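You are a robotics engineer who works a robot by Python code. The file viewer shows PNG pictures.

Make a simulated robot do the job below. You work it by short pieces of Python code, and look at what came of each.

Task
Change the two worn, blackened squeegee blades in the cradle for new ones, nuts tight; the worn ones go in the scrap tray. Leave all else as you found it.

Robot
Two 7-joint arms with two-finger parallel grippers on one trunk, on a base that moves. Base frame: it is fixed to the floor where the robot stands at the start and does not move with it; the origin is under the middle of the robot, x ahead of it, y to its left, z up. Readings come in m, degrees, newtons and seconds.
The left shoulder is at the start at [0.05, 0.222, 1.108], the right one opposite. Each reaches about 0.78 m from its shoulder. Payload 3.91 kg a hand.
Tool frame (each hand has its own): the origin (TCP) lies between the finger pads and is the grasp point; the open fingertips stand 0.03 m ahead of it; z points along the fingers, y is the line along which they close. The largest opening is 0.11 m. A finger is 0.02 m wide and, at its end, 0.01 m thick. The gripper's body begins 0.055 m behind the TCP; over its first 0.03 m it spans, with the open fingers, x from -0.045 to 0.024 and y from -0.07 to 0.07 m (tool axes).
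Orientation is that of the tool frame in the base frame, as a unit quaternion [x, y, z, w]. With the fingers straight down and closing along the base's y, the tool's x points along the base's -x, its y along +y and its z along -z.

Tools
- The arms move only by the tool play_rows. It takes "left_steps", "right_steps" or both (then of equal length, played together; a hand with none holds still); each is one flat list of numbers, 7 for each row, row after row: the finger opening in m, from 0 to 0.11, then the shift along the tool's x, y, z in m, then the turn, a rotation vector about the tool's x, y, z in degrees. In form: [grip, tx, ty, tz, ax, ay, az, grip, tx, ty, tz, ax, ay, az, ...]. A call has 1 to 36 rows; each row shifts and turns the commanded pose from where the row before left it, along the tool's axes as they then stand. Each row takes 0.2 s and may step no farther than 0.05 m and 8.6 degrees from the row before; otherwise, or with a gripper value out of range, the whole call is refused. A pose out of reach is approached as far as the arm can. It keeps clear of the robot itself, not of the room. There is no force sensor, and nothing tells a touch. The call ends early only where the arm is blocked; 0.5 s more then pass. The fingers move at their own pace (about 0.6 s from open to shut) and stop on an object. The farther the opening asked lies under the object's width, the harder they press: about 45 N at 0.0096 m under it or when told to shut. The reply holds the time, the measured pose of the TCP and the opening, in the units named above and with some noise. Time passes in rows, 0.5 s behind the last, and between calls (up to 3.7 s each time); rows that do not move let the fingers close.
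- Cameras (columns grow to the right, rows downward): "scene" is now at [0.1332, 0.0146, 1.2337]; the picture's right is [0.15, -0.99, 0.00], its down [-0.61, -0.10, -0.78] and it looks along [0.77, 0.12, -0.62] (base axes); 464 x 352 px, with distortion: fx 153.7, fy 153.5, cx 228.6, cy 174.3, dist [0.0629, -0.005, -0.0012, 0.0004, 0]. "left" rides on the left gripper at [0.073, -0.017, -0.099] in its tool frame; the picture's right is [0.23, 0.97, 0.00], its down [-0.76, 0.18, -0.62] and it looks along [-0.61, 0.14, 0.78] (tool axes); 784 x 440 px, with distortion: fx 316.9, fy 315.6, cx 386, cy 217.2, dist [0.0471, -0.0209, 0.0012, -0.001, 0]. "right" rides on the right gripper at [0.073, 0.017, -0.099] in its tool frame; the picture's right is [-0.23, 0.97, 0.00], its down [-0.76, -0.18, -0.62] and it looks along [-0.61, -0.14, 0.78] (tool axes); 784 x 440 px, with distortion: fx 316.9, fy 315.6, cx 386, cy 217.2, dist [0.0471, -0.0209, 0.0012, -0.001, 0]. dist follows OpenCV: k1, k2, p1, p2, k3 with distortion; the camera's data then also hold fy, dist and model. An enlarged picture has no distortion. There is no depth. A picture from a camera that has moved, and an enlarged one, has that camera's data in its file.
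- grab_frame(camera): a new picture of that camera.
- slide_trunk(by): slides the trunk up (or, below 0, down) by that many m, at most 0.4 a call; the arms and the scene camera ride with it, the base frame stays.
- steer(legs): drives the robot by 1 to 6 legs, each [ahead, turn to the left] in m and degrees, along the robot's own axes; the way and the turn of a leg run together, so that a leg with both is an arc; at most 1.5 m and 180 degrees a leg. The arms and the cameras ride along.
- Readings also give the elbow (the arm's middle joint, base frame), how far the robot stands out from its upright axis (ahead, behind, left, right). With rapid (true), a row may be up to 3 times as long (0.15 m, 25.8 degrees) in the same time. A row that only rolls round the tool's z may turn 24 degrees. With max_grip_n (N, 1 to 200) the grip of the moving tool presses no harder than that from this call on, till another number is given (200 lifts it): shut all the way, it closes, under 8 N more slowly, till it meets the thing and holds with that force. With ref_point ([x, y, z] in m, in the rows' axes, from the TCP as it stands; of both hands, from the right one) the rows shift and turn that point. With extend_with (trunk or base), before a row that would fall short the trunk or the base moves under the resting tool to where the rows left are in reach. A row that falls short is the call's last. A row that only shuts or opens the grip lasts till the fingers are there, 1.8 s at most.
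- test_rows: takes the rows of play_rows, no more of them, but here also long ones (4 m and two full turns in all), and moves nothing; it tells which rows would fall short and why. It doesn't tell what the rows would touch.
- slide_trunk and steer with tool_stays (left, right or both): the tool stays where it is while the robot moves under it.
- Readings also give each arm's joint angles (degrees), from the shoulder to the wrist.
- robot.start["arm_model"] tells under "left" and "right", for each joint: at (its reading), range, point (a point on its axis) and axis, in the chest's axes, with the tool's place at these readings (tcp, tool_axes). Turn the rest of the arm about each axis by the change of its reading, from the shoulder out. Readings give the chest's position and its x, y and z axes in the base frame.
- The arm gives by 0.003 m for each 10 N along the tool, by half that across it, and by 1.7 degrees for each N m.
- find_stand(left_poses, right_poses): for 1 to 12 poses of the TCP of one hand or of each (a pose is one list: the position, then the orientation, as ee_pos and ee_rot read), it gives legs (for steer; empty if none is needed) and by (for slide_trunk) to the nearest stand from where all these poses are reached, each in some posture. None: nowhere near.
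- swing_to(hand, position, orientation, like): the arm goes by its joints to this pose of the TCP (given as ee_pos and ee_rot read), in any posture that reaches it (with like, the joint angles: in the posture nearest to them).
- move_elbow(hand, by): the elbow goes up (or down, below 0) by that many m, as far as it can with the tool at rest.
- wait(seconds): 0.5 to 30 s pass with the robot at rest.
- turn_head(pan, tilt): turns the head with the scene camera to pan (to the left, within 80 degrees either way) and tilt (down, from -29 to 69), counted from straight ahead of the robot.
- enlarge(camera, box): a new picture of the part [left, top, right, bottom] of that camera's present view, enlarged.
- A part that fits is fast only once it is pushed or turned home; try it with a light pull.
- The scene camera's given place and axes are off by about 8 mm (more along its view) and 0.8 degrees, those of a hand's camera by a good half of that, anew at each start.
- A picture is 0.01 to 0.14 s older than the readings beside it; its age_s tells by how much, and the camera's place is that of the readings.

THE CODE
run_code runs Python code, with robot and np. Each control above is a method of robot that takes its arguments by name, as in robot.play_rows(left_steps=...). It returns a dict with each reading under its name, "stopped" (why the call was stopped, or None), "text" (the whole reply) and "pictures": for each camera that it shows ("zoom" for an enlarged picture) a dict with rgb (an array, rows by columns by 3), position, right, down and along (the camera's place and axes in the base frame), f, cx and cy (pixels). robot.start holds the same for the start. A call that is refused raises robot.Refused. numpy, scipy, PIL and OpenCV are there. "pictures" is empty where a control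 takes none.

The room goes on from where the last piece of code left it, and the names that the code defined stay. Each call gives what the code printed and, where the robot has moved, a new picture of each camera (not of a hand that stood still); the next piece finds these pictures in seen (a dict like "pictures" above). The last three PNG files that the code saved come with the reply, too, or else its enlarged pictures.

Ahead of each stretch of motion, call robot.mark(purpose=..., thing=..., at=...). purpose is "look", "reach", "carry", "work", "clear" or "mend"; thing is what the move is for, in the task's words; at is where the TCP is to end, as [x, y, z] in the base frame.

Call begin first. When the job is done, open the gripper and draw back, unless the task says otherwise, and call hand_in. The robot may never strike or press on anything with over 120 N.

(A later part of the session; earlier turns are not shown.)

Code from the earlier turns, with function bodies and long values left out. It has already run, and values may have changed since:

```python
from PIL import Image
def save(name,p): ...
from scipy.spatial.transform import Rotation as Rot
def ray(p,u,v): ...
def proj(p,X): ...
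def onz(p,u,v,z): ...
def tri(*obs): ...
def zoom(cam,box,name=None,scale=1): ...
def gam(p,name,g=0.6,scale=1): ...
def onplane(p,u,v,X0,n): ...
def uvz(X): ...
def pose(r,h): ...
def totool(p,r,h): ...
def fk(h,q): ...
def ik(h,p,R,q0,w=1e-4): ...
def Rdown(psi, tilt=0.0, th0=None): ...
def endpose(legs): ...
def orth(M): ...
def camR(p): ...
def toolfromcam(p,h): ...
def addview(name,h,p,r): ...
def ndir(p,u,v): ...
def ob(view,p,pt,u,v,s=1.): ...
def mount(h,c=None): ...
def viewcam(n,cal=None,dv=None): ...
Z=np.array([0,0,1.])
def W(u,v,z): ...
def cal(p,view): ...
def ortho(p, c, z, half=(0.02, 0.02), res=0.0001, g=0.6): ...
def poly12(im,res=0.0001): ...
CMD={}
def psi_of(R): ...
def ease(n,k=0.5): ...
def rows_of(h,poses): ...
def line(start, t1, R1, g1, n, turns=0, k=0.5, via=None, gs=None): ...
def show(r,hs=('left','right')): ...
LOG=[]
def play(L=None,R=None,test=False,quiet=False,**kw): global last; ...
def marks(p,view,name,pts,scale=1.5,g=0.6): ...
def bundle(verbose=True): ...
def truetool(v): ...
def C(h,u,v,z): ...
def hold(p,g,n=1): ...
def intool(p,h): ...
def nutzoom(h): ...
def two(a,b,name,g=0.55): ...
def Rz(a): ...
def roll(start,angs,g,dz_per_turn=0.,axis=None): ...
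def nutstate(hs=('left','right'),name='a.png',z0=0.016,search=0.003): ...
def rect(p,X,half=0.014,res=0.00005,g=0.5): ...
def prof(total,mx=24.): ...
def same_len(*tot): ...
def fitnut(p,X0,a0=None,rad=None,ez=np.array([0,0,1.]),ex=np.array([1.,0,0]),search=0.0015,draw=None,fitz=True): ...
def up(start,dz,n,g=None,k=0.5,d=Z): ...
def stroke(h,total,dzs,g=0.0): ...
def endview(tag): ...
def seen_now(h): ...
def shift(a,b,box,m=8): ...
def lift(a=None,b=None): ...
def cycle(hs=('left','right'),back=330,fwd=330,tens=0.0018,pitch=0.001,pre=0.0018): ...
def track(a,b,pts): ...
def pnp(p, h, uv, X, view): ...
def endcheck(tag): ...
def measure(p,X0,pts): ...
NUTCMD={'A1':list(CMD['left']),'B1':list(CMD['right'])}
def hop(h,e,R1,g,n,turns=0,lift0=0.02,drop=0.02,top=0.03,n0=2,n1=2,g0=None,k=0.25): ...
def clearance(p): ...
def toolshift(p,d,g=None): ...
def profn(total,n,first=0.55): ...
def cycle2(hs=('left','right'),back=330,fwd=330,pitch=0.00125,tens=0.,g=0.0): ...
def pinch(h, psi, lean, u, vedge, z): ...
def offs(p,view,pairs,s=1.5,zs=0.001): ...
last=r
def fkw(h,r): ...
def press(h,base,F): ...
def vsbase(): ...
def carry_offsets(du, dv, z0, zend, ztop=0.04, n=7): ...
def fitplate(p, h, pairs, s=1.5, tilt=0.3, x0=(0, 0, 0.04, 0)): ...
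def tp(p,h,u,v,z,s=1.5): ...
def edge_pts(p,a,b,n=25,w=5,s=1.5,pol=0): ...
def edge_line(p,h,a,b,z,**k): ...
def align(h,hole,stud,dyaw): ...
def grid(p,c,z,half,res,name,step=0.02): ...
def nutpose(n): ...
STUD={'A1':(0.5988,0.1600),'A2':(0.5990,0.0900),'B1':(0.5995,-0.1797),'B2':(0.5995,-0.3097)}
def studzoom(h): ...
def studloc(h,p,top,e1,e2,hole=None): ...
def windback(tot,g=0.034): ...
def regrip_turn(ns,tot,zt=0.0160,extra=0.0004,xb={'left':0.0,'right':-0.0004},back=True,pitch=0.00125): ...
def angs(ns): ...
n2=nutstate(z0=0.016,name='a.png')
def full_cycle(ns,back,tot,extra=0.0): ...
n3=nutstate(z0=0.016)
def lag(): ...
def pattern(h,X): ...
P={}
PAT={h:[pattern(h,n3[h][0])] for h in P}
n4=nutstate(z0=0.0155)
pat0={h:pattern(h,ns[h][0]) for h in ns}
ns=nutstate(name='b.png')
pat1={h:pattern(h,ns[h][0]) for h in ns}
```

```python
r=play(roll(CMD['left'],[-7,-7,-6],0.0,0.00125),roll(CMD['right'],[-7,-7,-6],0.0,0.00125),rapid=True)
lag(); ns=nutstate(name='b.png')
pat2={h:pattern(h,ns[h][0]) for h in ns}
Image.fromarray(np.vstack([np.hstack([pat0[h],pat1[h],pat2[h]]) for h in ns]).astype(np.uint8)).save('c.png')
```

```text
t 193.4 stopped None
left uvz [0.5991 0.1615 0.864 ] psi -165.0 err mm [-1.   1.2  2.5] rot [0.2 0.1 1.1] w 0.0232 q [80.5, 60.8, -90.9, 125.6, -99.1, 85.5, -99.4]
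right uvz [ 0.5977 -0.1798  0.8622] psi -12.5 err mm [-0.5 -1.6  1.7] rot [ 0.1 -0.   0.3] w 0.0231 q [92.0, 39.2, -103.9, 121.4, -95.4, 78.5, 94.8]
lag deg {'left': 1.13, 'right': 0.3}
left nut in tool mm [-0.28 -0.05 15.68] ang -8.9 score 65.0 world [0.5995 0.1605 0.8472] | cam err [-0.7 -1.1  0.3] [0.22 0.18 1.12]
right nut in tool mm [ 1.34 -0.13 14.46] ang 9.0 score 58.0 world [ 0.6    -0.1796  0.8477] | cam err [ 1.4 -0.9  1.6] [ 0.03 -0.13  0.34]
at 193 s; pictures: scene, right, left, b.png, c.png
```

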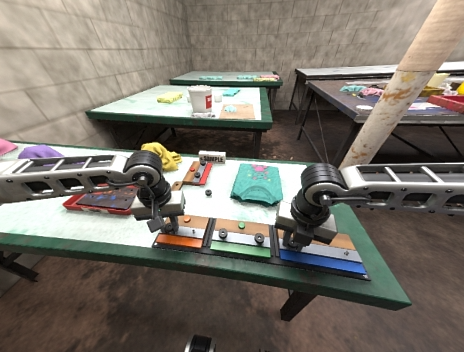

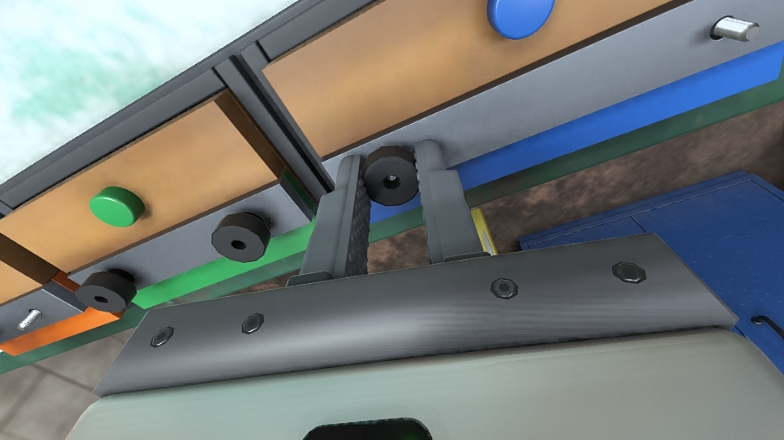

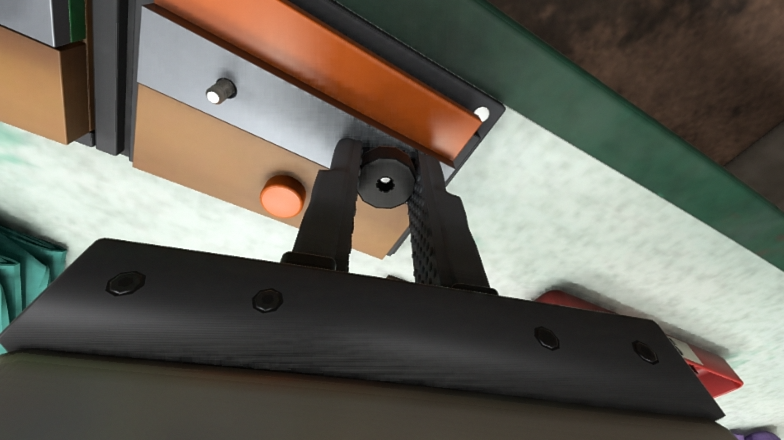

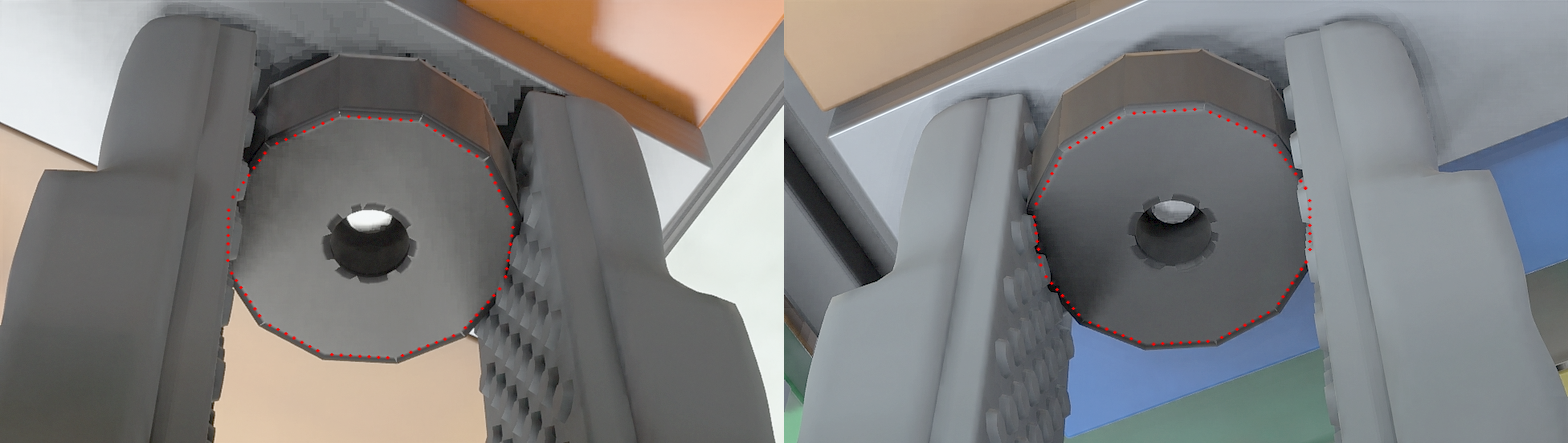

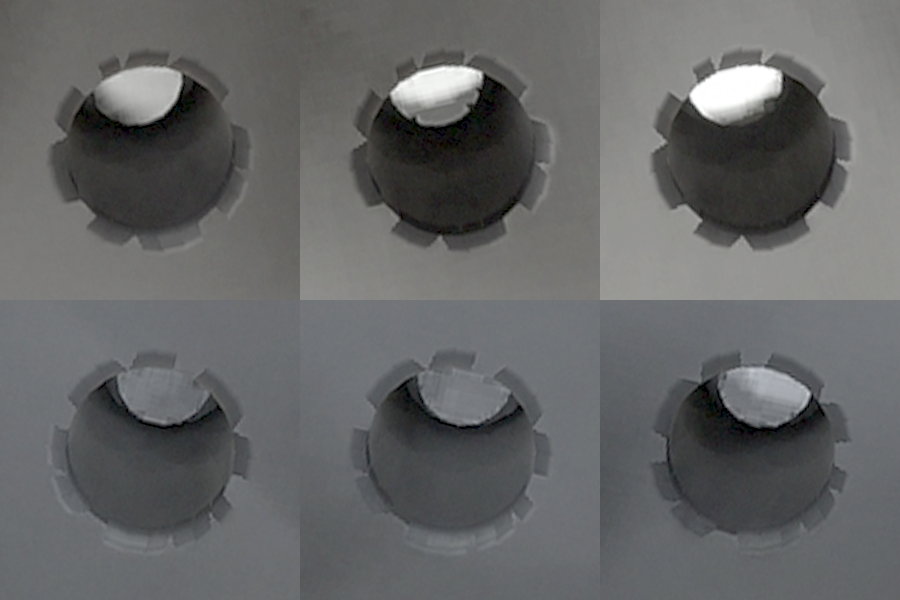

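```python
r=play(roll(CMD['left'],[-5,-5,-5],0.0,0.00125),roll(CMD['right'],[-5,-5,-5],0.0,0.00125),rapid=True)
lag(); ns=nutstate(name='b.png')
pat3={h:pattern(h,ns[h][0]) for h in ns}
Image.fromarray(np.vstack([np.hstack([pat1[h],pat2[h],pat3[h]]) for h in ns]).astype(np.uint8)).save('c.png')
```

```text
t 194.4 stopped None
left uvz [0.5994 0.1616 0.8639] psi -179.5 err mm [-0.7  1.2  2.4] rot [ 0.1 -0.   1.6] w 0.0234 q [80.6, 61.0, -91.0, 125.7, -99.1, 85.3, -114.1]
right uvz [ 0.5978 -0.1795  0.8621] psi -26.6 err mm [-0.4 -1.3  1.7] rot [-0.2 -0.2  1.2] w 0.0231 q [91.3, 39.2, -103.1, 121.4, -95.7, 79.1, 108.9]
lag deg {'left': 1.55, 'right': 1.21}
left nut in tool mm [ 0.08 -0.05 15.61] ang -11.0 score 68.0 world [0.5998 0.1604 0.8478] | cam err [ 0.2 -1.1  1.4] [ 0.12 -0.    1.51]
right nut in tool mm [ 1.23 -0.13 14.45] ang 6.5 score 59.0 world [ 0.5998 -0.1798  0.8477] | cam err [ 1.3 -1.   1.8] [-0.19 -0.27  1.23]
at 194 s; pictures: scene, right, left, b.png, c.png
```

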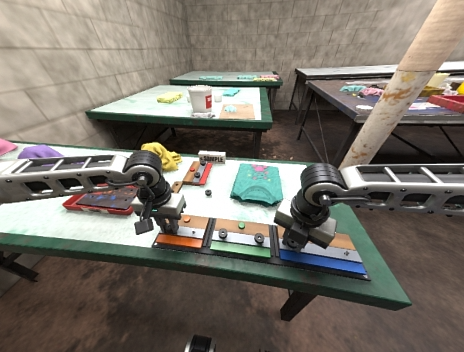

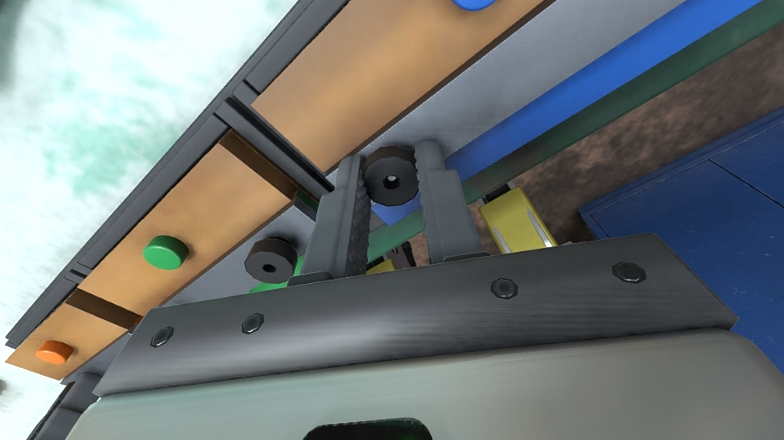

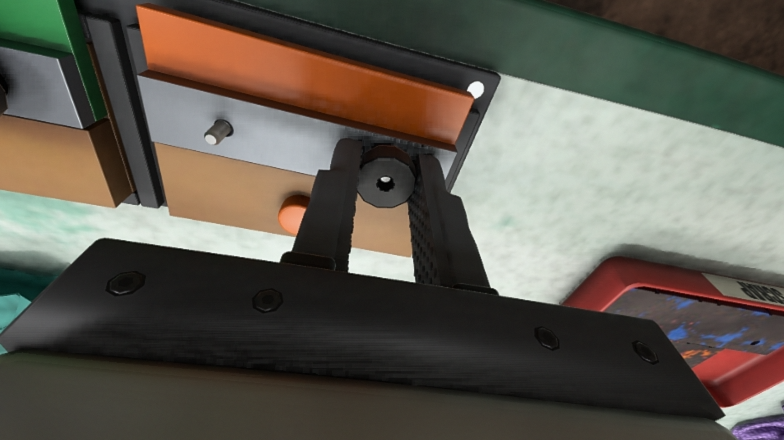

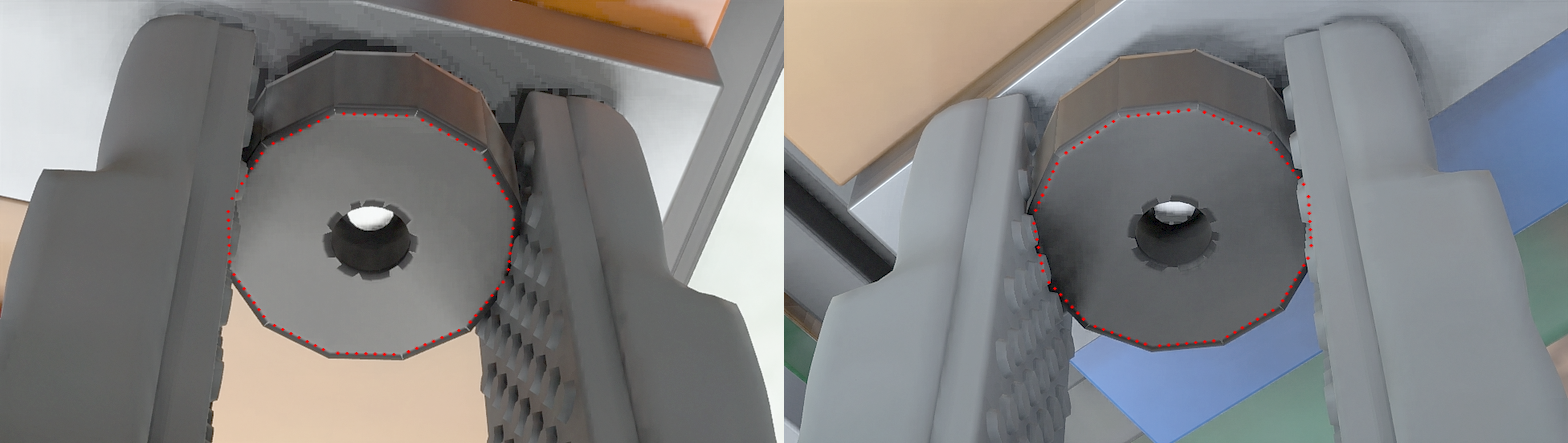

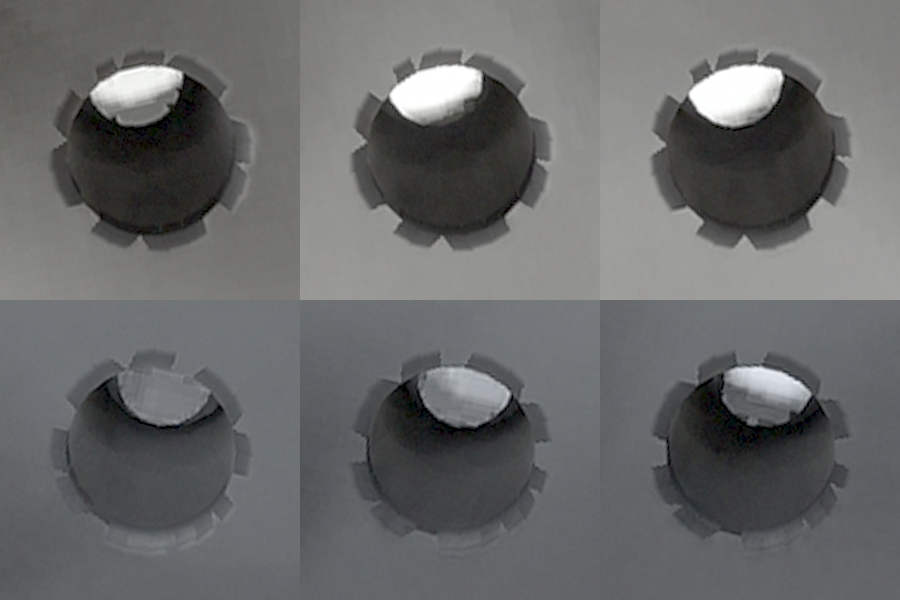

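```python
r=play(roll(CMD['left'],[-7,-7,-6],0.0,0.00125),roll(CMD['right'],[-7,-7,-6],0.0,0.00125),rapid=True)
lag(); ns=nutstate(name='b.png')
pat4={h:pattern(h,ns[h][0]) for h in ns}
Image.fromarray(np.vstack([np.hstack([pat2[h],pat3[h],pat4[h]]) for h in ns]).astype(np.uint8)).save('c.png')
```

```text
t 195.3 stopped None
left uvz [0.5996 0.1615 0.8644] psi 159.5 err mm [-0.5  1.2  3. ] rot [0.  0.  0.6] w 0.0246 q [80.6, 60.9, -91.5, 125.5, -99.4, 84.9, -134.9]
right uvz [ 0.5982 -0.1779  0.8614] psi -46.5 err mm [0.1 0.3 1.1] rot [-0.1 -0.2  1.3] w 0.0234 q [91.0, 39.1, -103.1, 121.3, -96.0, 79.1, 128.9]
lag deg {'left': 0.67, 'right': 1.27}
left nut in tool mm [ 0.73 -0.01 15.65] ang 3.1 score 81.0 world [0.599  0.1601 0.8476] | cam err [-0.4 -2.1  0.6] [0.12 0.06 0.65]
right nut in tool mm [ 1.54 -0.13 14.41] ang 3.9 score 64.0 world [ 0.6004 -0.1796  0.8473] | cam err [ 2.  -1.   1.6] [-0.14 -0.21  1.24]
at 195 s; pictures: scene, right, left, b.png, c.png
```

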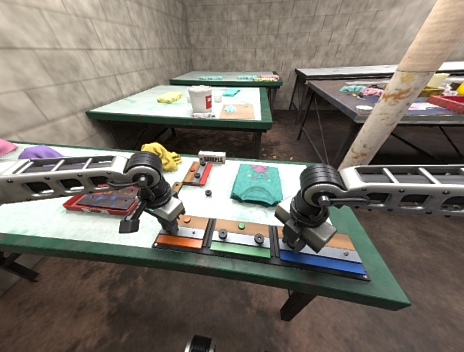

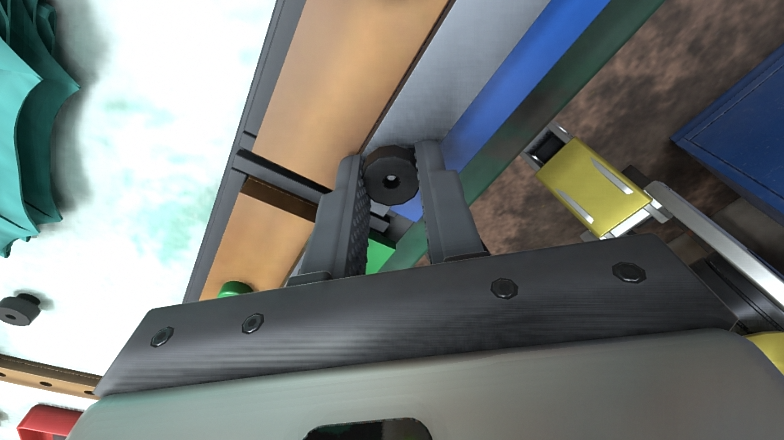

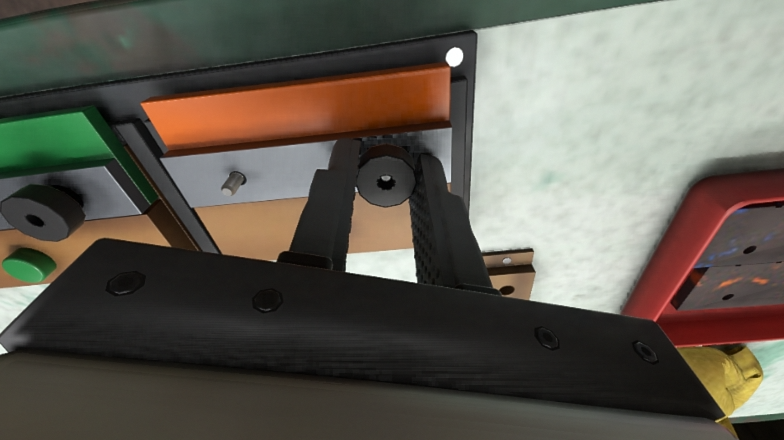

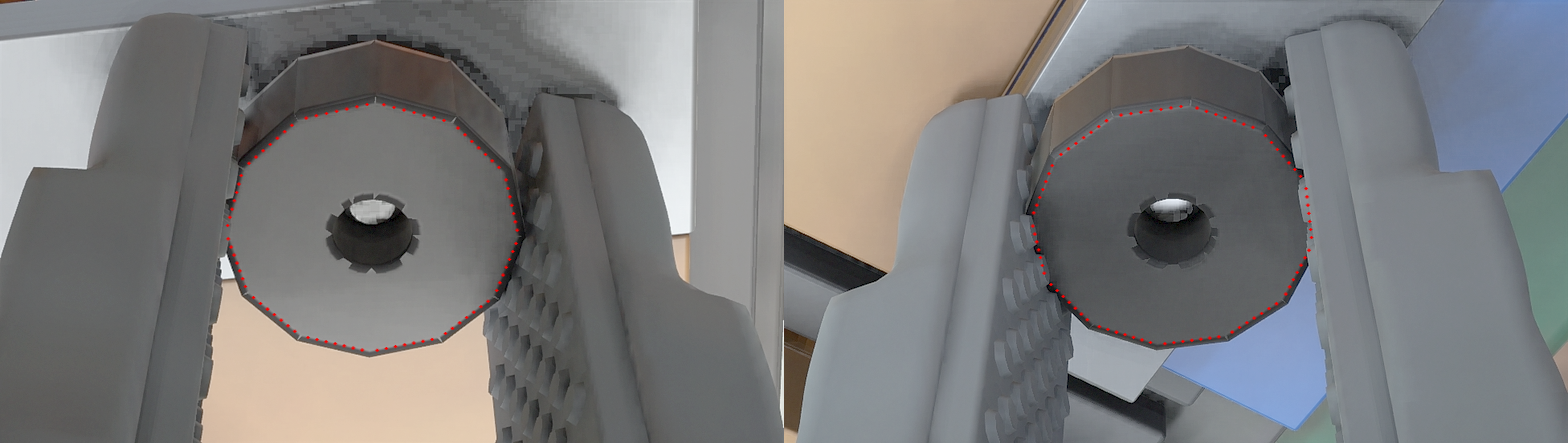

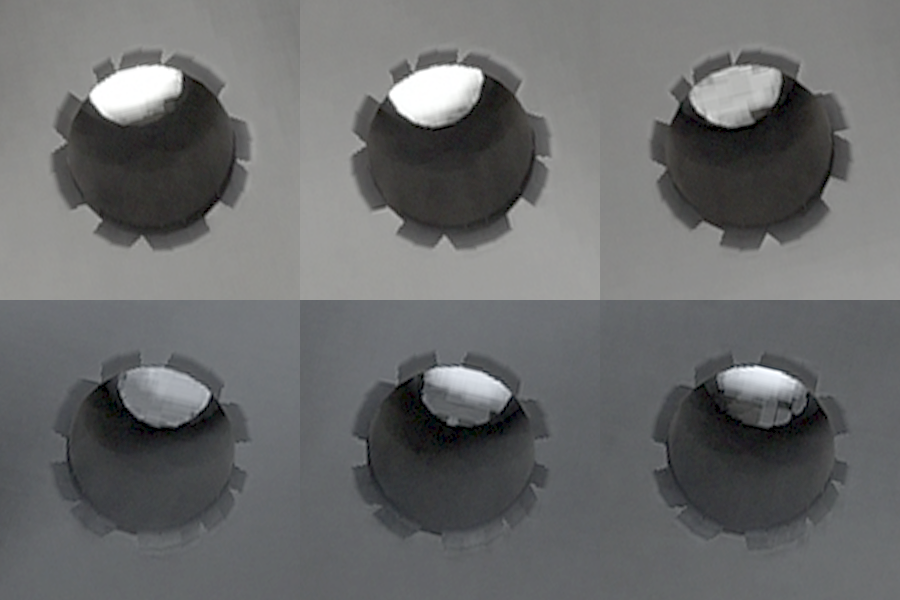

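```python
L=[(CMD['left'][0],CMD['left'][1],0.036)]*3
r=play(L,roll(CMD['right'],[-5,-5,-5],0.0,0.00125),rapid=True)
lag(); ns=nutstate(name='b.png')
pat5={h:pattern(h,ns[h][0]) for h in ns}
Image.fromarray(np.vstack([np.hstack([pat3[h],pat4[h],pat5[h]]) for h in ns]).astype(np.uint8)).save('c.png')
```

```text
t 196.3 stopped None
left uvz [0.5996 0.1615 0.8644] psi 158.9 err mm [-0.5  1.2  3. ] rot [ 0.1 -0.   0. ] w 0.0359 q [80.6, 60.9, -91.5, 125.5, -99.4, 84.9, -135.5]
right uvz [ 0.5995 -0.1793  0.8632] psi -62.1 err mm [ 1.3 -1.   2.9] rot [-0.1 -0.1  0.7] w 0.0247 q [90.2, 39.3, -102.2, 121.2, -96.4, 79.7, 144.2]
lag deg {'left': 0.09, 'right': 0.74}
left nut in tool mm [ 0.69  0.01 15.71] ang 2.7 score 84.0 world [0.5995 0.1609 0.8477] | cam err [ 0.7 -0.7  1. ] [0.11 0.11 0.08]
right nut in tool mm [ 0.77 -0.12 14.46] ang -9.1 score 78.0 world [ 0.6003 -0.1802  0.8483] | cam err [ 2.  -1.6  2. ] [-0.14 -0.12  0.82]
at 196 s; pictures: scene, right, left, b.png, c.png
```

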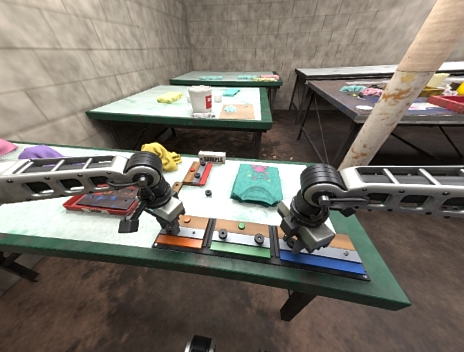

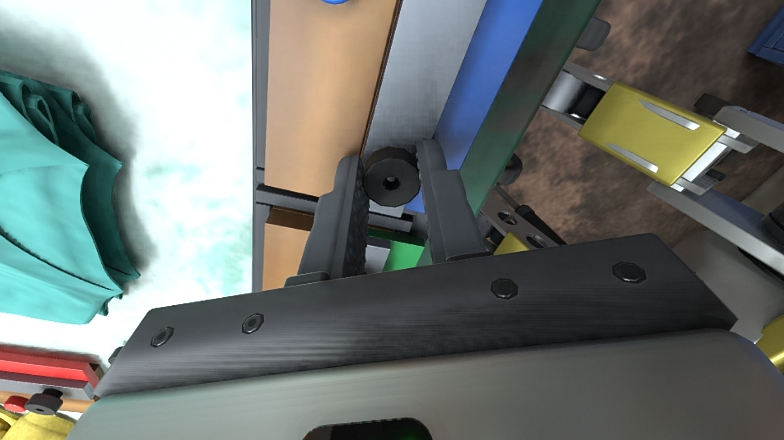

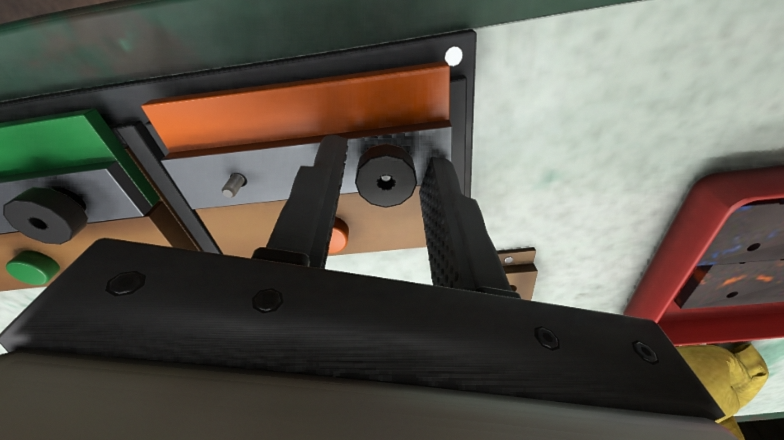

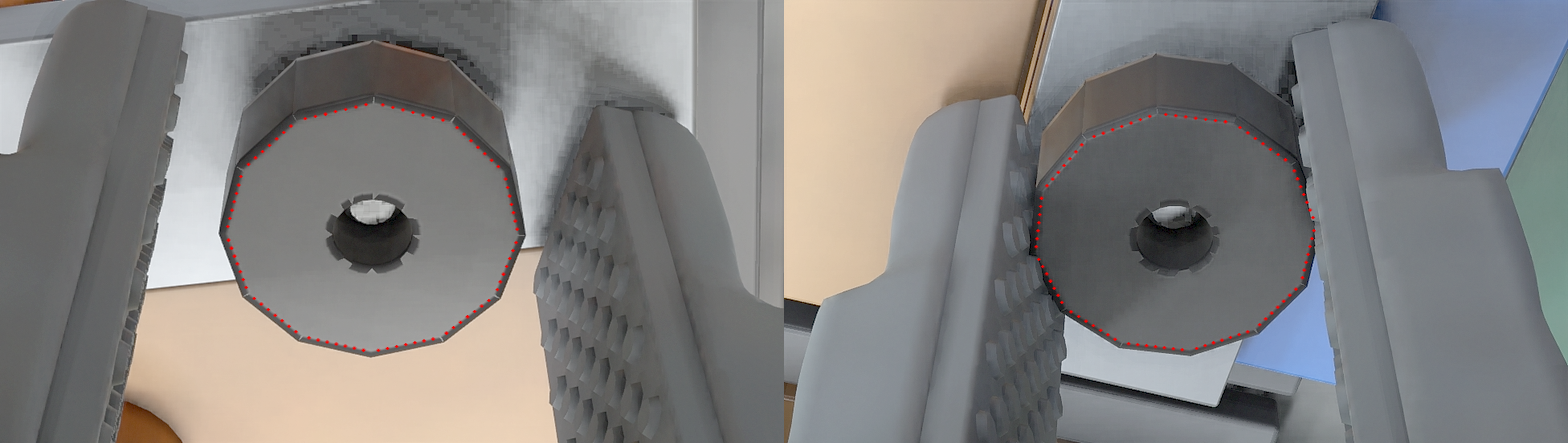

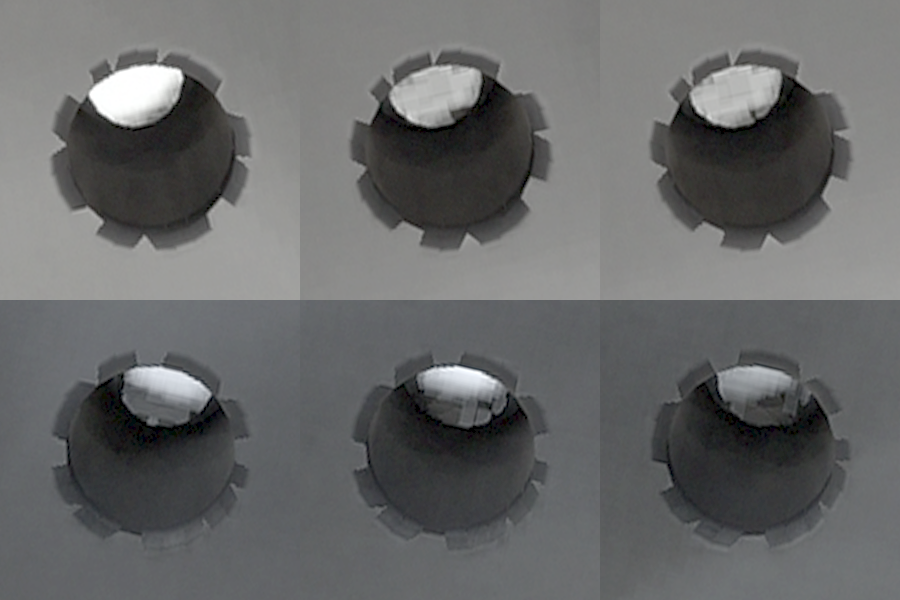

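```python
for n in ('A2','B2'): print(n,nutpose(n),psi_of(NUTCMD[n][1]),uvz(NUTCMD[n][0]))
print({h:psi_of(CMD[h][1]) for h in CMD})
zoom('scene',[165,135,265,215],'a.png',6)
zoom('scene',[270,170,380,260],'b.png',6)
for c,r_ in LOG[-24:]:
    print(round(r_['time'],1) if 'time' in r_ else '', {h:(uvz(c[h][0]).round(4).tolist(),round(psi_of(c[h][1]),1),c[h][2]) for h in c})
```

```text
A2 (array([0.7782, 0.0947, 0.8164]), np.float64(17.563926435408803)) 87.0 [0.78   0.095  0.8309]
B2 (array([ 0.721 , -0.2898,  0.8162]), np.float64(4.533898769782667)) 165.0 [ 0.7195 -0.2887  0.8317]
{'left': np.float64(158.90445910353031), 'right': np.float64(-62.800325076331596)}
135.3 {'left': ([0.7169, 0.1978, 0.8643], np.float64(-90.0), 0.012), 'right': ([0.7124, -0.0245, 0.8641], np.float64(-90.0), 0.012)}
138.2 {'left': ([0.6005, 0.3467, 0.8492], np.float64(90.1), 0.066), 'right': ([0.7223, 0.0592, 0.8546], np.float64(-90.3), 0.042)}
140.1 {'left': ([0.6006, 0.3496, 0.8296], np.float64(90.1), 0.0), 'right': ([0.7219, 0.0669, 0.8385], np.float64(-90.2), 0.0)}
144.9 {'left': ([0.589, -0.2531, 0.8779], np.float64(-90.0), 0.0), 'right': ([0.7403, -0.3988, 0.8976], np.float64(-90.0), 0.0)}
146.6 {'left': ([0.5876, -0.2541, 0.8572], np.float64(-90.0), 0.0), 'right': ([0.7403, -0.3988, 0.8976], np.float64(-90.0), 0.0)}
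147.2 {'left': ([0.5876, -0.2541, 0.8572], np.float64(-90.0), 0.054), 'right': ([0.7403, -0.3988, 0.8976], np.float64(-90.0), 0.0)}
150.6 {'left': ([0.7122, 0.086, 0.8452], np.float64(-90.0), 0.058), 'right': ([0.5988, -0.2643, 0.8782], np.float64(-90.0), 0.0)}
153.4 {'left': ([0.7107, 0.086, 0.8306], np.float64(-90.2), 0.0), 'right': ([0.5996, -0.2638, 0.857], np.float64(-90.1), 0.0)}
157.5 {'left': ([0.6952, 0.4472, 0.8572], np.float64(-90.0), 0.0), 'right': ([0.7195, -0.2195, 0.8305], np.float64(117.1), 0.038)}
158.9 {'left': ([0.6946, 0.4472, 0.8369], np.float64(-90.0), 0.054), 'right': ([0.7195, -0.2195, 0.8305], np.float64(117.1), 0.038)}
162.1 {'left': ([0.7801, 0.1642, 0.8303], np.float64(-11.6), 0.036), 'right': ([0.7195, -0.2195, 0.8305], np.float64(117.1), 0.038)}
162.7 {'left': ([0.7801, 0.1642, 0.8303], np.float64(-11.6), 0.0), 'right': ([0.7195, -0.2195, 0.8305], np.float64(117.1), 0.0)}
165.4 {'left': ([0.599, 0.1594, 0.8908], np.float64(99.0), 0.0), 'right': ([0.5992, -0.1789, 0.8916], np.float64(-113.0), 0.0)}
167.0 {'left': ([0.6006, 0.1601, 0.8645], np.float64(99.0), 0.0), 'right': ([0.5979, -0.1774, 0.8651], np.float64(-113.0), 0.0)}
170.8 {'left': ([0.6006, 0.1601, 0.8626], np.float64(129.0), 0.0), 'right': ([0.5979, -0.1774, 0.8632], np.float64(-83.0), 0.0)}
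175.0 {'left': ([0.6006, 0.1601, 0.8626], np.float64(99.0), 0.034), 'right': ([0.5979, -0.1774, 0.8632], np.float64(-107.5), 0.034)}
179.1 {'left': ([0.6001, 0.1603, 0.8632], np.float64(129.0), 0.0), 'right': ([0.5982, -0.1782, 0.8621], np.float64(-77.5), 0.0)}
186.3 {'left': ([0.6001, 0.1603, 0.862], np.float64(129.5), 0.0), 'right': ([0.5982, -0.1782, 0.861], np.float64(-77.5), 0.0)}
191.4 {'left': ([0.6001, 0.1603, 0.8617], np.float64(-106.1), 0.0), 'right': ([0.5982, -0.1782, 0.8607], np.float64(47.2), 0.0)}
192.3 {'left': ([0.6001, 0.1603, 0.8616], np.float64(-146.1), 0.0), 'right': ([0.5982, -0.1782, 0.8605], np.float64(7.2), 0.0)}
193.4 {'left': ([0.6001, 0.1603, 0.8615], np.float64(-166.1), 0.0), 'right': ([0.5982, -0.1782, 0.8605], np.float64(-12.8), 0.0)}
194.4 {'left': ([0.6001, 0.1603, 0.8615], np.float64(178.9), 0.0), 'right': ([0.5982, -0.1782, 0.8604], np.float64(-27.8), 0.0)}
195.3 {'left': ([0.6001, 0.1603, 0.8614], np.float64(158.9), 0.0), 'right': ([0.5982, -0.1782, 0.8603], np.float64(-47.8), 0.0)}
196.3 {'left': ([0.6001, 0.1603, 0.8614], np.float64(158.9), 0.036), 'right': ([0.5982, -0.1782, 0.8603], np.float64(-62.8), 0.0)}
at 196 s; pictures: none, as the robot has not moved
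```

```python
a=robot.enlarge(camera='scene',box=[165,135,265,215])['pictures']['zoom']; Image.fromarray(a['rgb']).save('a.png')
b=robot.enlarge(camera='scene',box=[270,170,380,260])['pictures']['zoom']; Image.fromarray(b['rgb']).save('b.png')
sv={h:list(CMD[h]) for h in CMD}
PL=hop('left',C('left',0.7782,0.0947,0.8325),Rdown(-12.4),0.036,12,turns=1,lift0=0.022,drop=0.025,top=0.02,n0=2,n1=2)
PR=hop('right',C('right',0.721,-0.2898,0.8325),Rdown(124.5),0.038,12,turns=1,lift0=0.022,drop=0.025,top=0.02,n0=2,n1=2,g0=0.038)
PL=hold(CMD['left'],0.036)+PL; PR=hold(CMD['right'],0.038)+PR
for h,p in (('left',PL),('right',PR)):
    R_=np.array(rows_of(h,p)).reshape(-1,7); print(h,R_[:,6].sum(),np.abs(R_[:,6]).max(),np.linalg.norm(R_[:,1:4],axis=1).max()); print(np.array([uvz(q[0]) for q in p]).round(4))
play(PL,PR,test=True);
```

```text
left -188.69554089646965 17.635607554849468 0.02651913411569047
[[0.6001 0.1603 0.8614]
 [0.6001 0.1603 0.8724]
 [0.6001 0.1603 0.8834]
 [0.6024 0.1594 0.8872]
 [0.61   0.1566 0.8907]
 [0.6234 0.1517 0.8936]
 [0.642  0.1448 0.8955]
 [0.6645 0.1364 0.896 ]
 [0.6892 0.1272 0.8948]
 [0.7139 0.118  0.8919]
 [0.7365 0.1097 0.8871]
 [0.7551 0.1028 0.8807]
 [0.7684 0.0978 0.8728]
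 [0.7761 0.095  0.864 ]
 [0.7784 0.0941 0.8548]
 [0.7784 0.0941 0.8386]
 [0.7784 0.0941 0.8298]]
right -187.30032507633155 17.505209779992803 0.023052765498604782
[[ 0.5982 -0.1782  0.8603]
 [ 0.5982 -0.1782  0.8713]
 [ 0.5982 -0.1782  0.8823]
 [ 0.5998 -0.1797  0.886 ]
 [ 0.605  -0.1844  0.8896]
 [ 0.6142 -0.1927  0.8925]
 [ 0.627  -0.2042  0.8944]
 [ 0.6425 -0.2183  0.895 ]
 [ 0.6594 -0.2336  0.8939]
 [ 0.6764 -0.249   0.8912]
 [ 0.6919 -0.263   0.8866]
 [ 0.7047 -0.2745  0.8804]
 [ 0.7139 -0.2828  0.8729]
 [ 0.7191 -0.2876  0.8644]
 [ 0.7207 -0.289   0.8556]
 [ 0.7207 -0.289   0.8394]
 [ 0.7207 -0.289   0.8306]]
every row is in reach
at 196 s; pictures: scene, a.png, b.png
```

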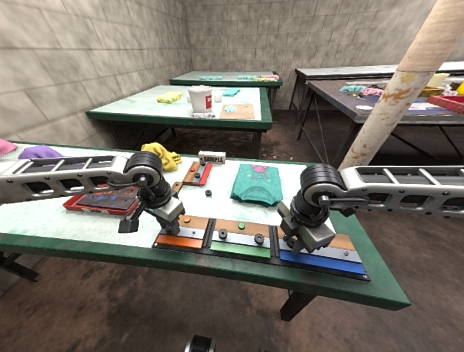

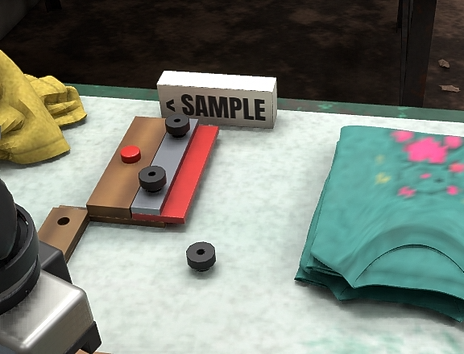

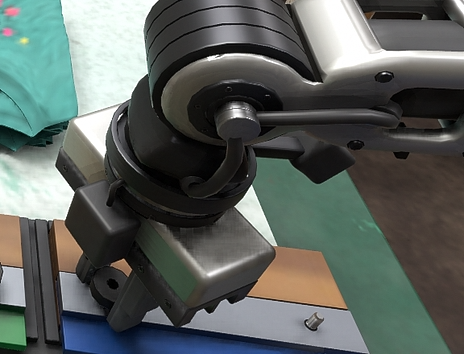

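```python
robot.mark(purpose='reach',thing='the second nut of each squeegee',at=list(PL[-1][0]))
r=play(PL,PR,rapid=True)
ns=nutstate(z0=0.0163)
```

```text
t 200.4 stopped None
left uvz [0.7786 0.0937 0.8332] psi -12.3 err mm [ 0.2 -0.4  3.4] rot [-0.1  0.1  0.1] w 0.0359 q [78.3, 28.7, -87.9, 74.4, -98.9, 83.9, 34.1]
right uvz [ 0.7208 -0.2897  0.8342] psi 124.6 err mm [ 0.1 -0.7  3.6] rot [0.2 0.  0.1] w 0.0375 q [86.6, 45.7, -101.3, 92.9, -93.1, 76.3, -77.1]
left nut in tool mm [ 0.3  -1.29 16.05] ang 0.3 score 77.0 world [0.7795 0.0944 0.8163] | cam err [ 0.9 -1.4  1.7] [-0.06  0.04  0.07]
right nut in tool mm [-0.86 -2.12 17.61] ang 0.1 score 82.0 world [ 0.7207 -0.2912  0.817 ] | cam err [2.4 0.  4.5] [0.17 0.14 0.06]
at 200 s; pictures: scene, right, left, a.png
```

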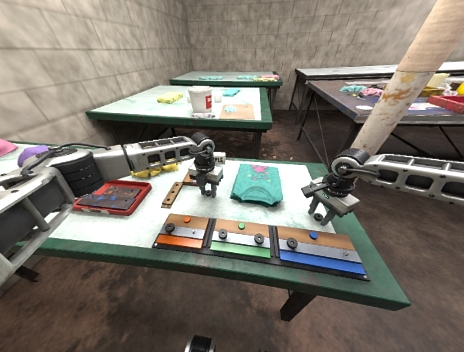

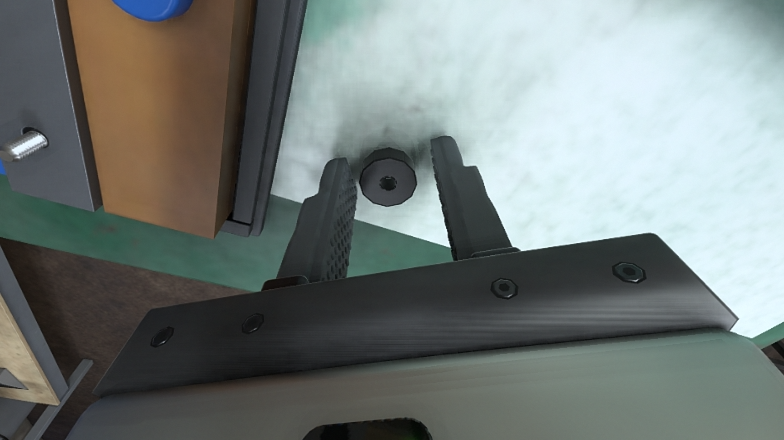

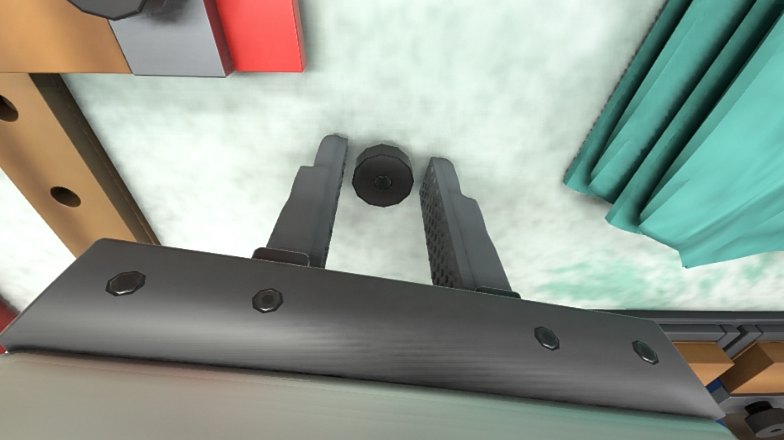

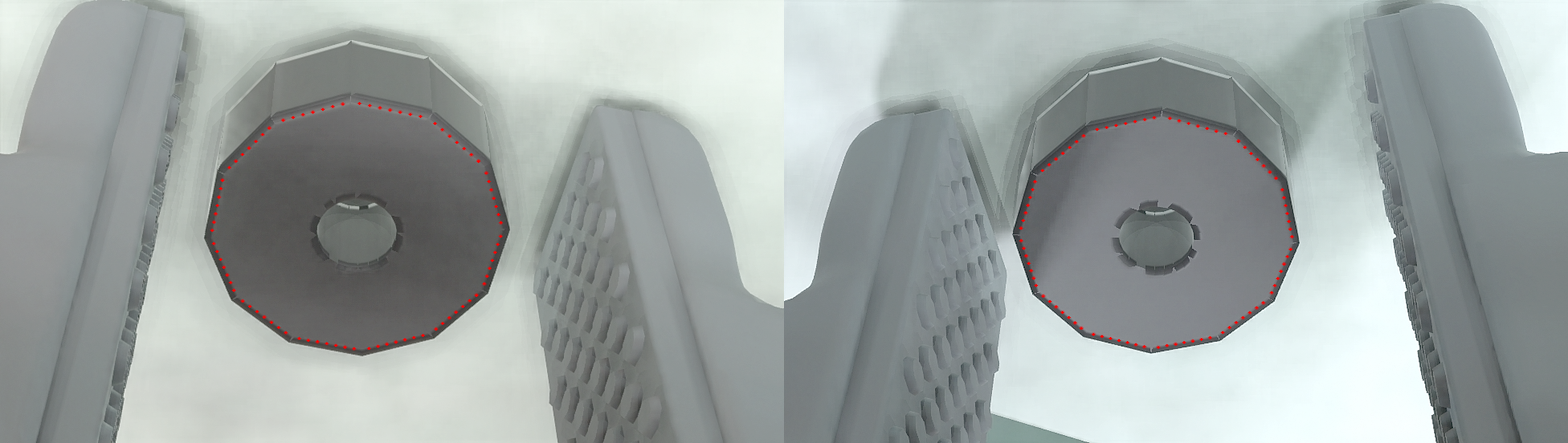

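```python
P={}
for h,n,psi in (('left','A2',87.),('right','B2',225.)):
    X=ns[h][0]; xb={'left':0.0,'right':-0.0004}[h]
    c=toolshift(CMD[h],[0.8*(X[0]-xb),0.9*X[1],max(X[2]-0.0162,0)],CMD[h][2]); p=[c]+hold(c,0.0)
    sv=CMD[h]; CMD[h]=list(p[-1])
    p+=hop(h,C(h,*STUD[n],0.8935),Rdown(psi),0.0,10,turns=0,lift0=0.045,drop=0.0,top=0.02,n0=3,n1=0)
    CMD[h]=sv; P[h]=p
    R_=np.array(rows_of(h,p)).reshape(-1,7); print(h,R_[:,6].sum(),np.abs(R_[:,6]).max(),np.linalg.norm(R_[:,1:4],axis=1).max()); print(np.array([uvz(q[0]) for q in p]).round(4))
play(P['left'],P['right'],test=True);
```

```text
left -99.4 11.132800000000008 0.029795824414494965
[[0.7789 0.0952 0.8298]
 [0.7789 0.0952 0.8298]
 [0.7789 0.0952 0.8448]
 [0.7789 0.0952 0.8598]
 [0.7789 0.0952 0.8748]
 [0.7755 0.0951 0.8829]
 [0.7641 0.0947 0.8905]
 [0.7447 0.0941 0.8969]
 [0.7187 0.0932 0.9014]
 [0.689  0.0923 0.9038]
 [0.6594 0.0913 0.9041]
 [0.6334 0.0905 0.9025]
 [0.6139 0.0899 0.8994]
 [0.6026 0.0895 0.8953]
 [0.5992 0.0894 0.8908]]
right -100.50000000000003 11.256000000000007 0.020243606746439397
[[ 0.7193 -0.2904  0.8292]
 [ 0.7193 -0.2904  0.8292]
 [ 0.7193 -0.2904  0.8442]
 [ 0.7193 -0.2904  0.8592]
 [ 0.7193 -0.2904  0.8742]
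 [ 0.717  -0.2907  0.8826]
 [ 0.7095 -0.2919  0.8906]
 [ 0.6965 -0.2939  0.8971]
 [ 0.6791 -0.2966  0.9019]
 [ 0.6593 -0.2996  0.9044]
 [ 0.6394 -0.3027  0.9048]
 [ 0.622  -0.3054  0.9033]
 [ 0.6091 -0.3074  0.9002]
 [ 0.6015 -0.3085  0.8961]
 [ 0.5992 -0.3089  0.8916]]
every row is in reach
at 200 s; pictures: scene
```

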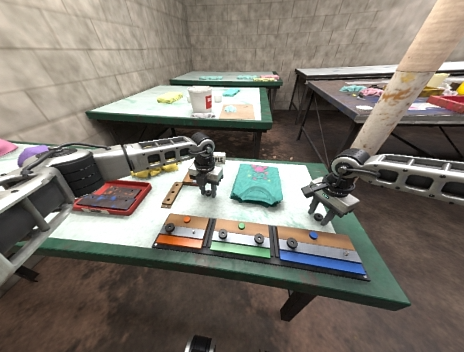

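```python
robot.mark(purpose='carry',thing='the second nuts to their studs',at=list(P['left'][-1][0]))
r=play(P['left'],P['right'],rapid=True)
ns=nutstate(z0=0.0163)
SZ={h:studzoom(h) for h in ns}; two(SZ['left'],SZ['right'],'b.png',0.7)
print(SZ['left']['rgb'].shape)
```

```text
t 204.2 stopped None
left uvz [0.5988 0.0901 0.8926] psi 87.2 err mm [-0.4  0.7  1.8] rot [0.  0.  0.2] w 0.0244 q [80.4, 47.2, -84.4, 124.5, -96.2, 92.4, 164.4]
right uvz [ 0.5996 -0.3106  0.8946] psi -134.7 err mm [ 0.4 -1.7  3. ] rot [ 0.2 -0.2  0.3] w 0.0248 q [94.9, 66.1, -100.5, 125.9, -92.0, 83.7, -166.0]
left nut in tool mm [-0.07 -0.02 15.88] ang 0.3 score 74.0 world [0.5998 0.0896 0.876 ] | cam err [ 1.6 -0.2  0.3] [-0.  -0.   0.2]
right nut in tool mm [-1.06 -0.15 16.93] ang -0.1 score 82.0 world [ 0.6002 -0.3093  0.8771] | cam err [-0.2 -0.4  1.9] [ 0.15 -0.17  0.26]
(443, 784, 3)
at 204 s; pictures: scene, right, left, a.png, b.png
```

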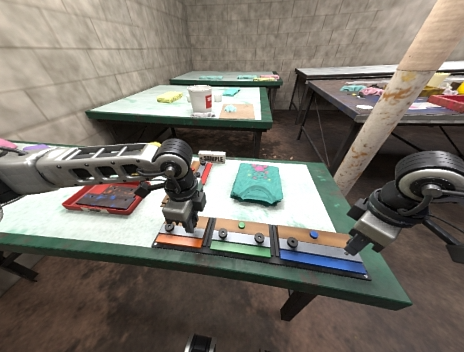

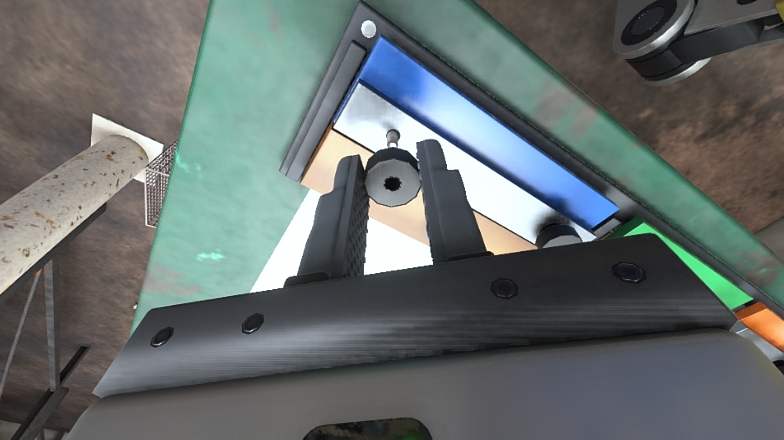

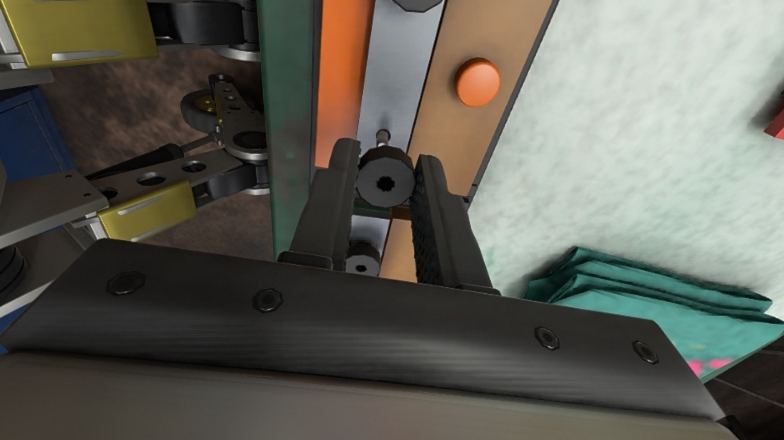

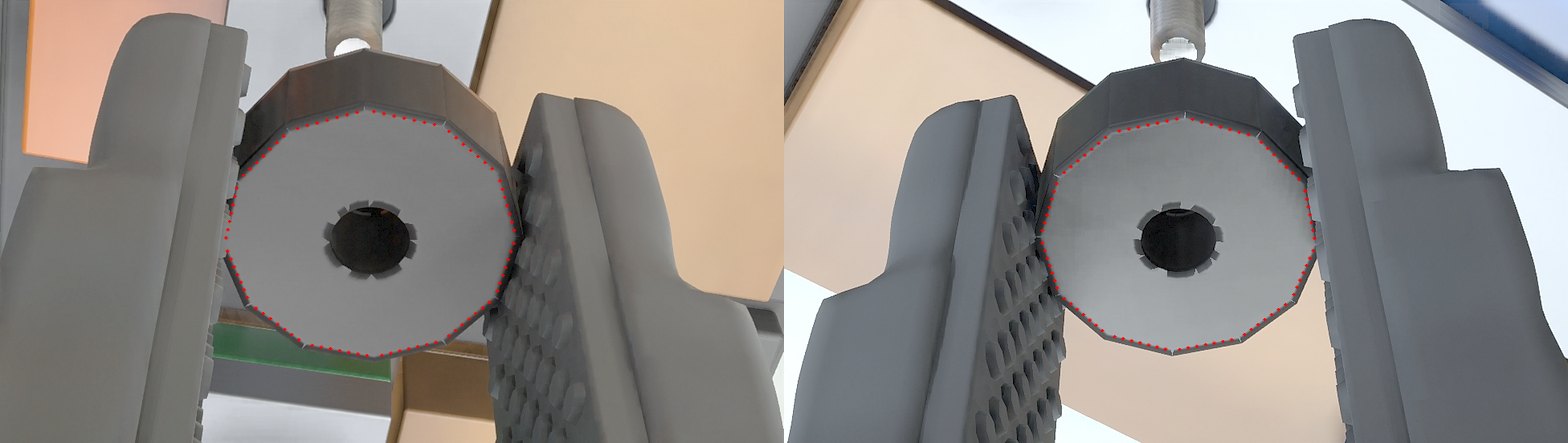

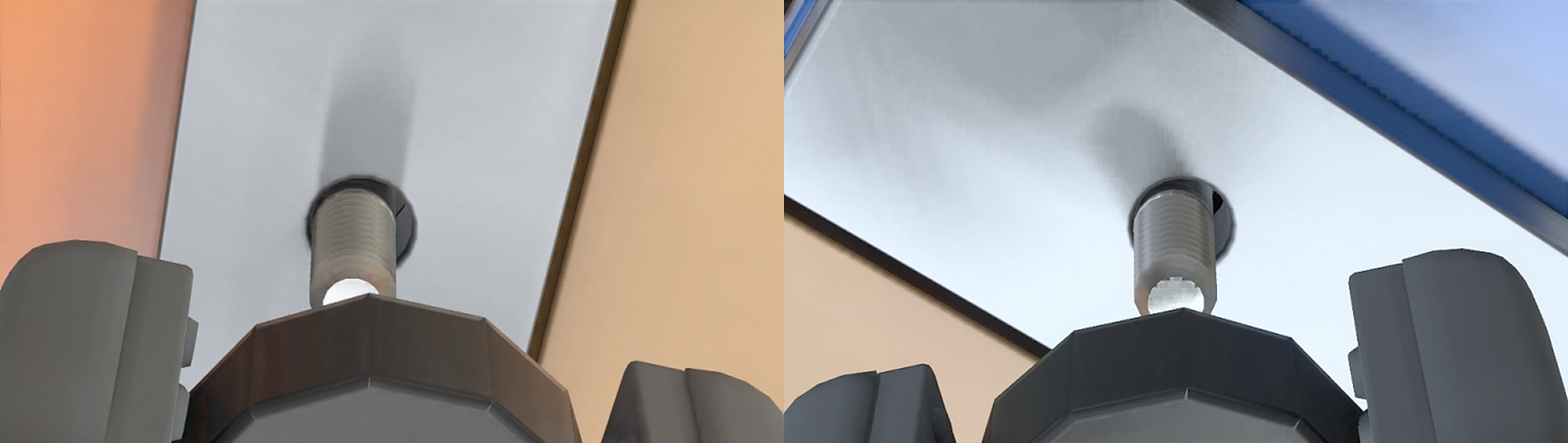

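```python
SL={}
SL['left']=studloc('left',SZ['left'],(350,279),((191,10),(164,235)),((613,10),(533,340)),hole=(362,228))
SL['right']=studloc('right',SZ['right'],(392,277),((10,201),(255,341)),((405,8),(775,241)),hole=(399,225))
for h in ns:
    p=SZ[h]; zt=pose(last,h)[0][2]; zt2=toolfromcam(p,h)[0][2]
    print(h,'nut',(ns[h][0]*1e3).round(2),'z read',zt,zt2, 'cmd',CMD[h][0][2])
    for z in (0.8915,0.8925,0.8935,0.8945):
        X=tp(p,h,*((350,279) if h=='left' else (392,277)),z-0.8425,1); cam=mount(h)[0]; tw=np.r_[cam[:2]*1e3-X[:2],0]; print('  ',z,(X-2.1*tw/np.linalg.norm(tw)).round(2))
```

```text
left strip depth by readings 61.35, by width 60.32 (width 27.63)
  stud [ 0.0646 -1.9272 48.9412] hole [ 0.4958 -1.215  60.9412]
right strip depth by readings 63.55, by width 62.41 (width 27.64)
  stud [-0.0365  0.6535 51.0938] hole [ 0.329   1.3698 63.0938]
left nut [-0.07 -0.02 15.88] z read 0.8926 0.8911056781995905 cmd 0.8907999999999999
   0.8915 [ 0.04 -1.92 49.  ]
   0.8925 [-0.43 -1.83 50.  ]
   0.8935 [-0.9  -1.73 51.  ]
   0.8945 [-1.37 -1.63 52.  ]
right nut [-1.06 -0.15 16.93] z read 0.8946 0.8934966330225484 cmd 0.8916
   0.8915 [ 0.95  0.84 49.  ]
   0.8925 [ 0.48  0.75 50.  ]
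   0.8935 [ 0.01  0.66 51.  ]
   0.8945 [-0.46  0.57 52.  ]
at 204 s; pictures: none, as the robot has not moved
```

```python
P={}
for h,d,dz in (('left',(-0.0001,-0.00185),0.0257),('right',(0.00085,0.00077),0.0265)):
    a=CMD[h]; p=[]
    for f,s in ((0.8,0.28),(1,0.6),(1,0.8),(1,0.93),(1,1.0)):
        p.append(toolshift(a,[d[0]*f,d[1]*f,dz*s],0.0))
    P[h]=p
robot.mark(purpose='carry',thing='the second nuts onto their studs',at=list(P['left'][-1][0]))
r=play(P['left'],P['right'])
ns=nutstate(z0=0.0163); lag()
```

```text
t 205.5 stopped None
left uvz [0.5979 0.0898 0.8673] psi 86.9 err mm [0.6 0.4 2.2] rot [-0.  -0.2 -0.1] w 0.0244 q [77.4, 47.1, -86.4, 124.3, -100.4, 90.1, 164.3]
right uvz [ 0.599  -0.3088  0.8681] psi -134.8 err mm [1.  0.1 3. ] rot [0.  0.  0.2] w 0.0248 q [91.5, 65.6, -102.2, 125.1, -95.8, 80.7, -165.6]
left nut in tool mm [-0.04 -0.03 15.84] ang 0.3 score 76.0 world [0.598  0.0892 0.8512] | cam err [ 0.7 -0.8  1.8] [ 0.06 -0.15 -0.03]
right nut in tool mm [-1.16 -0.18 17.07] ang -0.1 score 82.0 world [ 0.5996 -0.3087  0.8509] | cam err [ 0.1 -1.1  2.8] [ 0.09 -0.02  0.21]
lag deg {'left': -0.03, 'right': 0.18}
at 206 s; pictures: scene, right, left, a.png
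```

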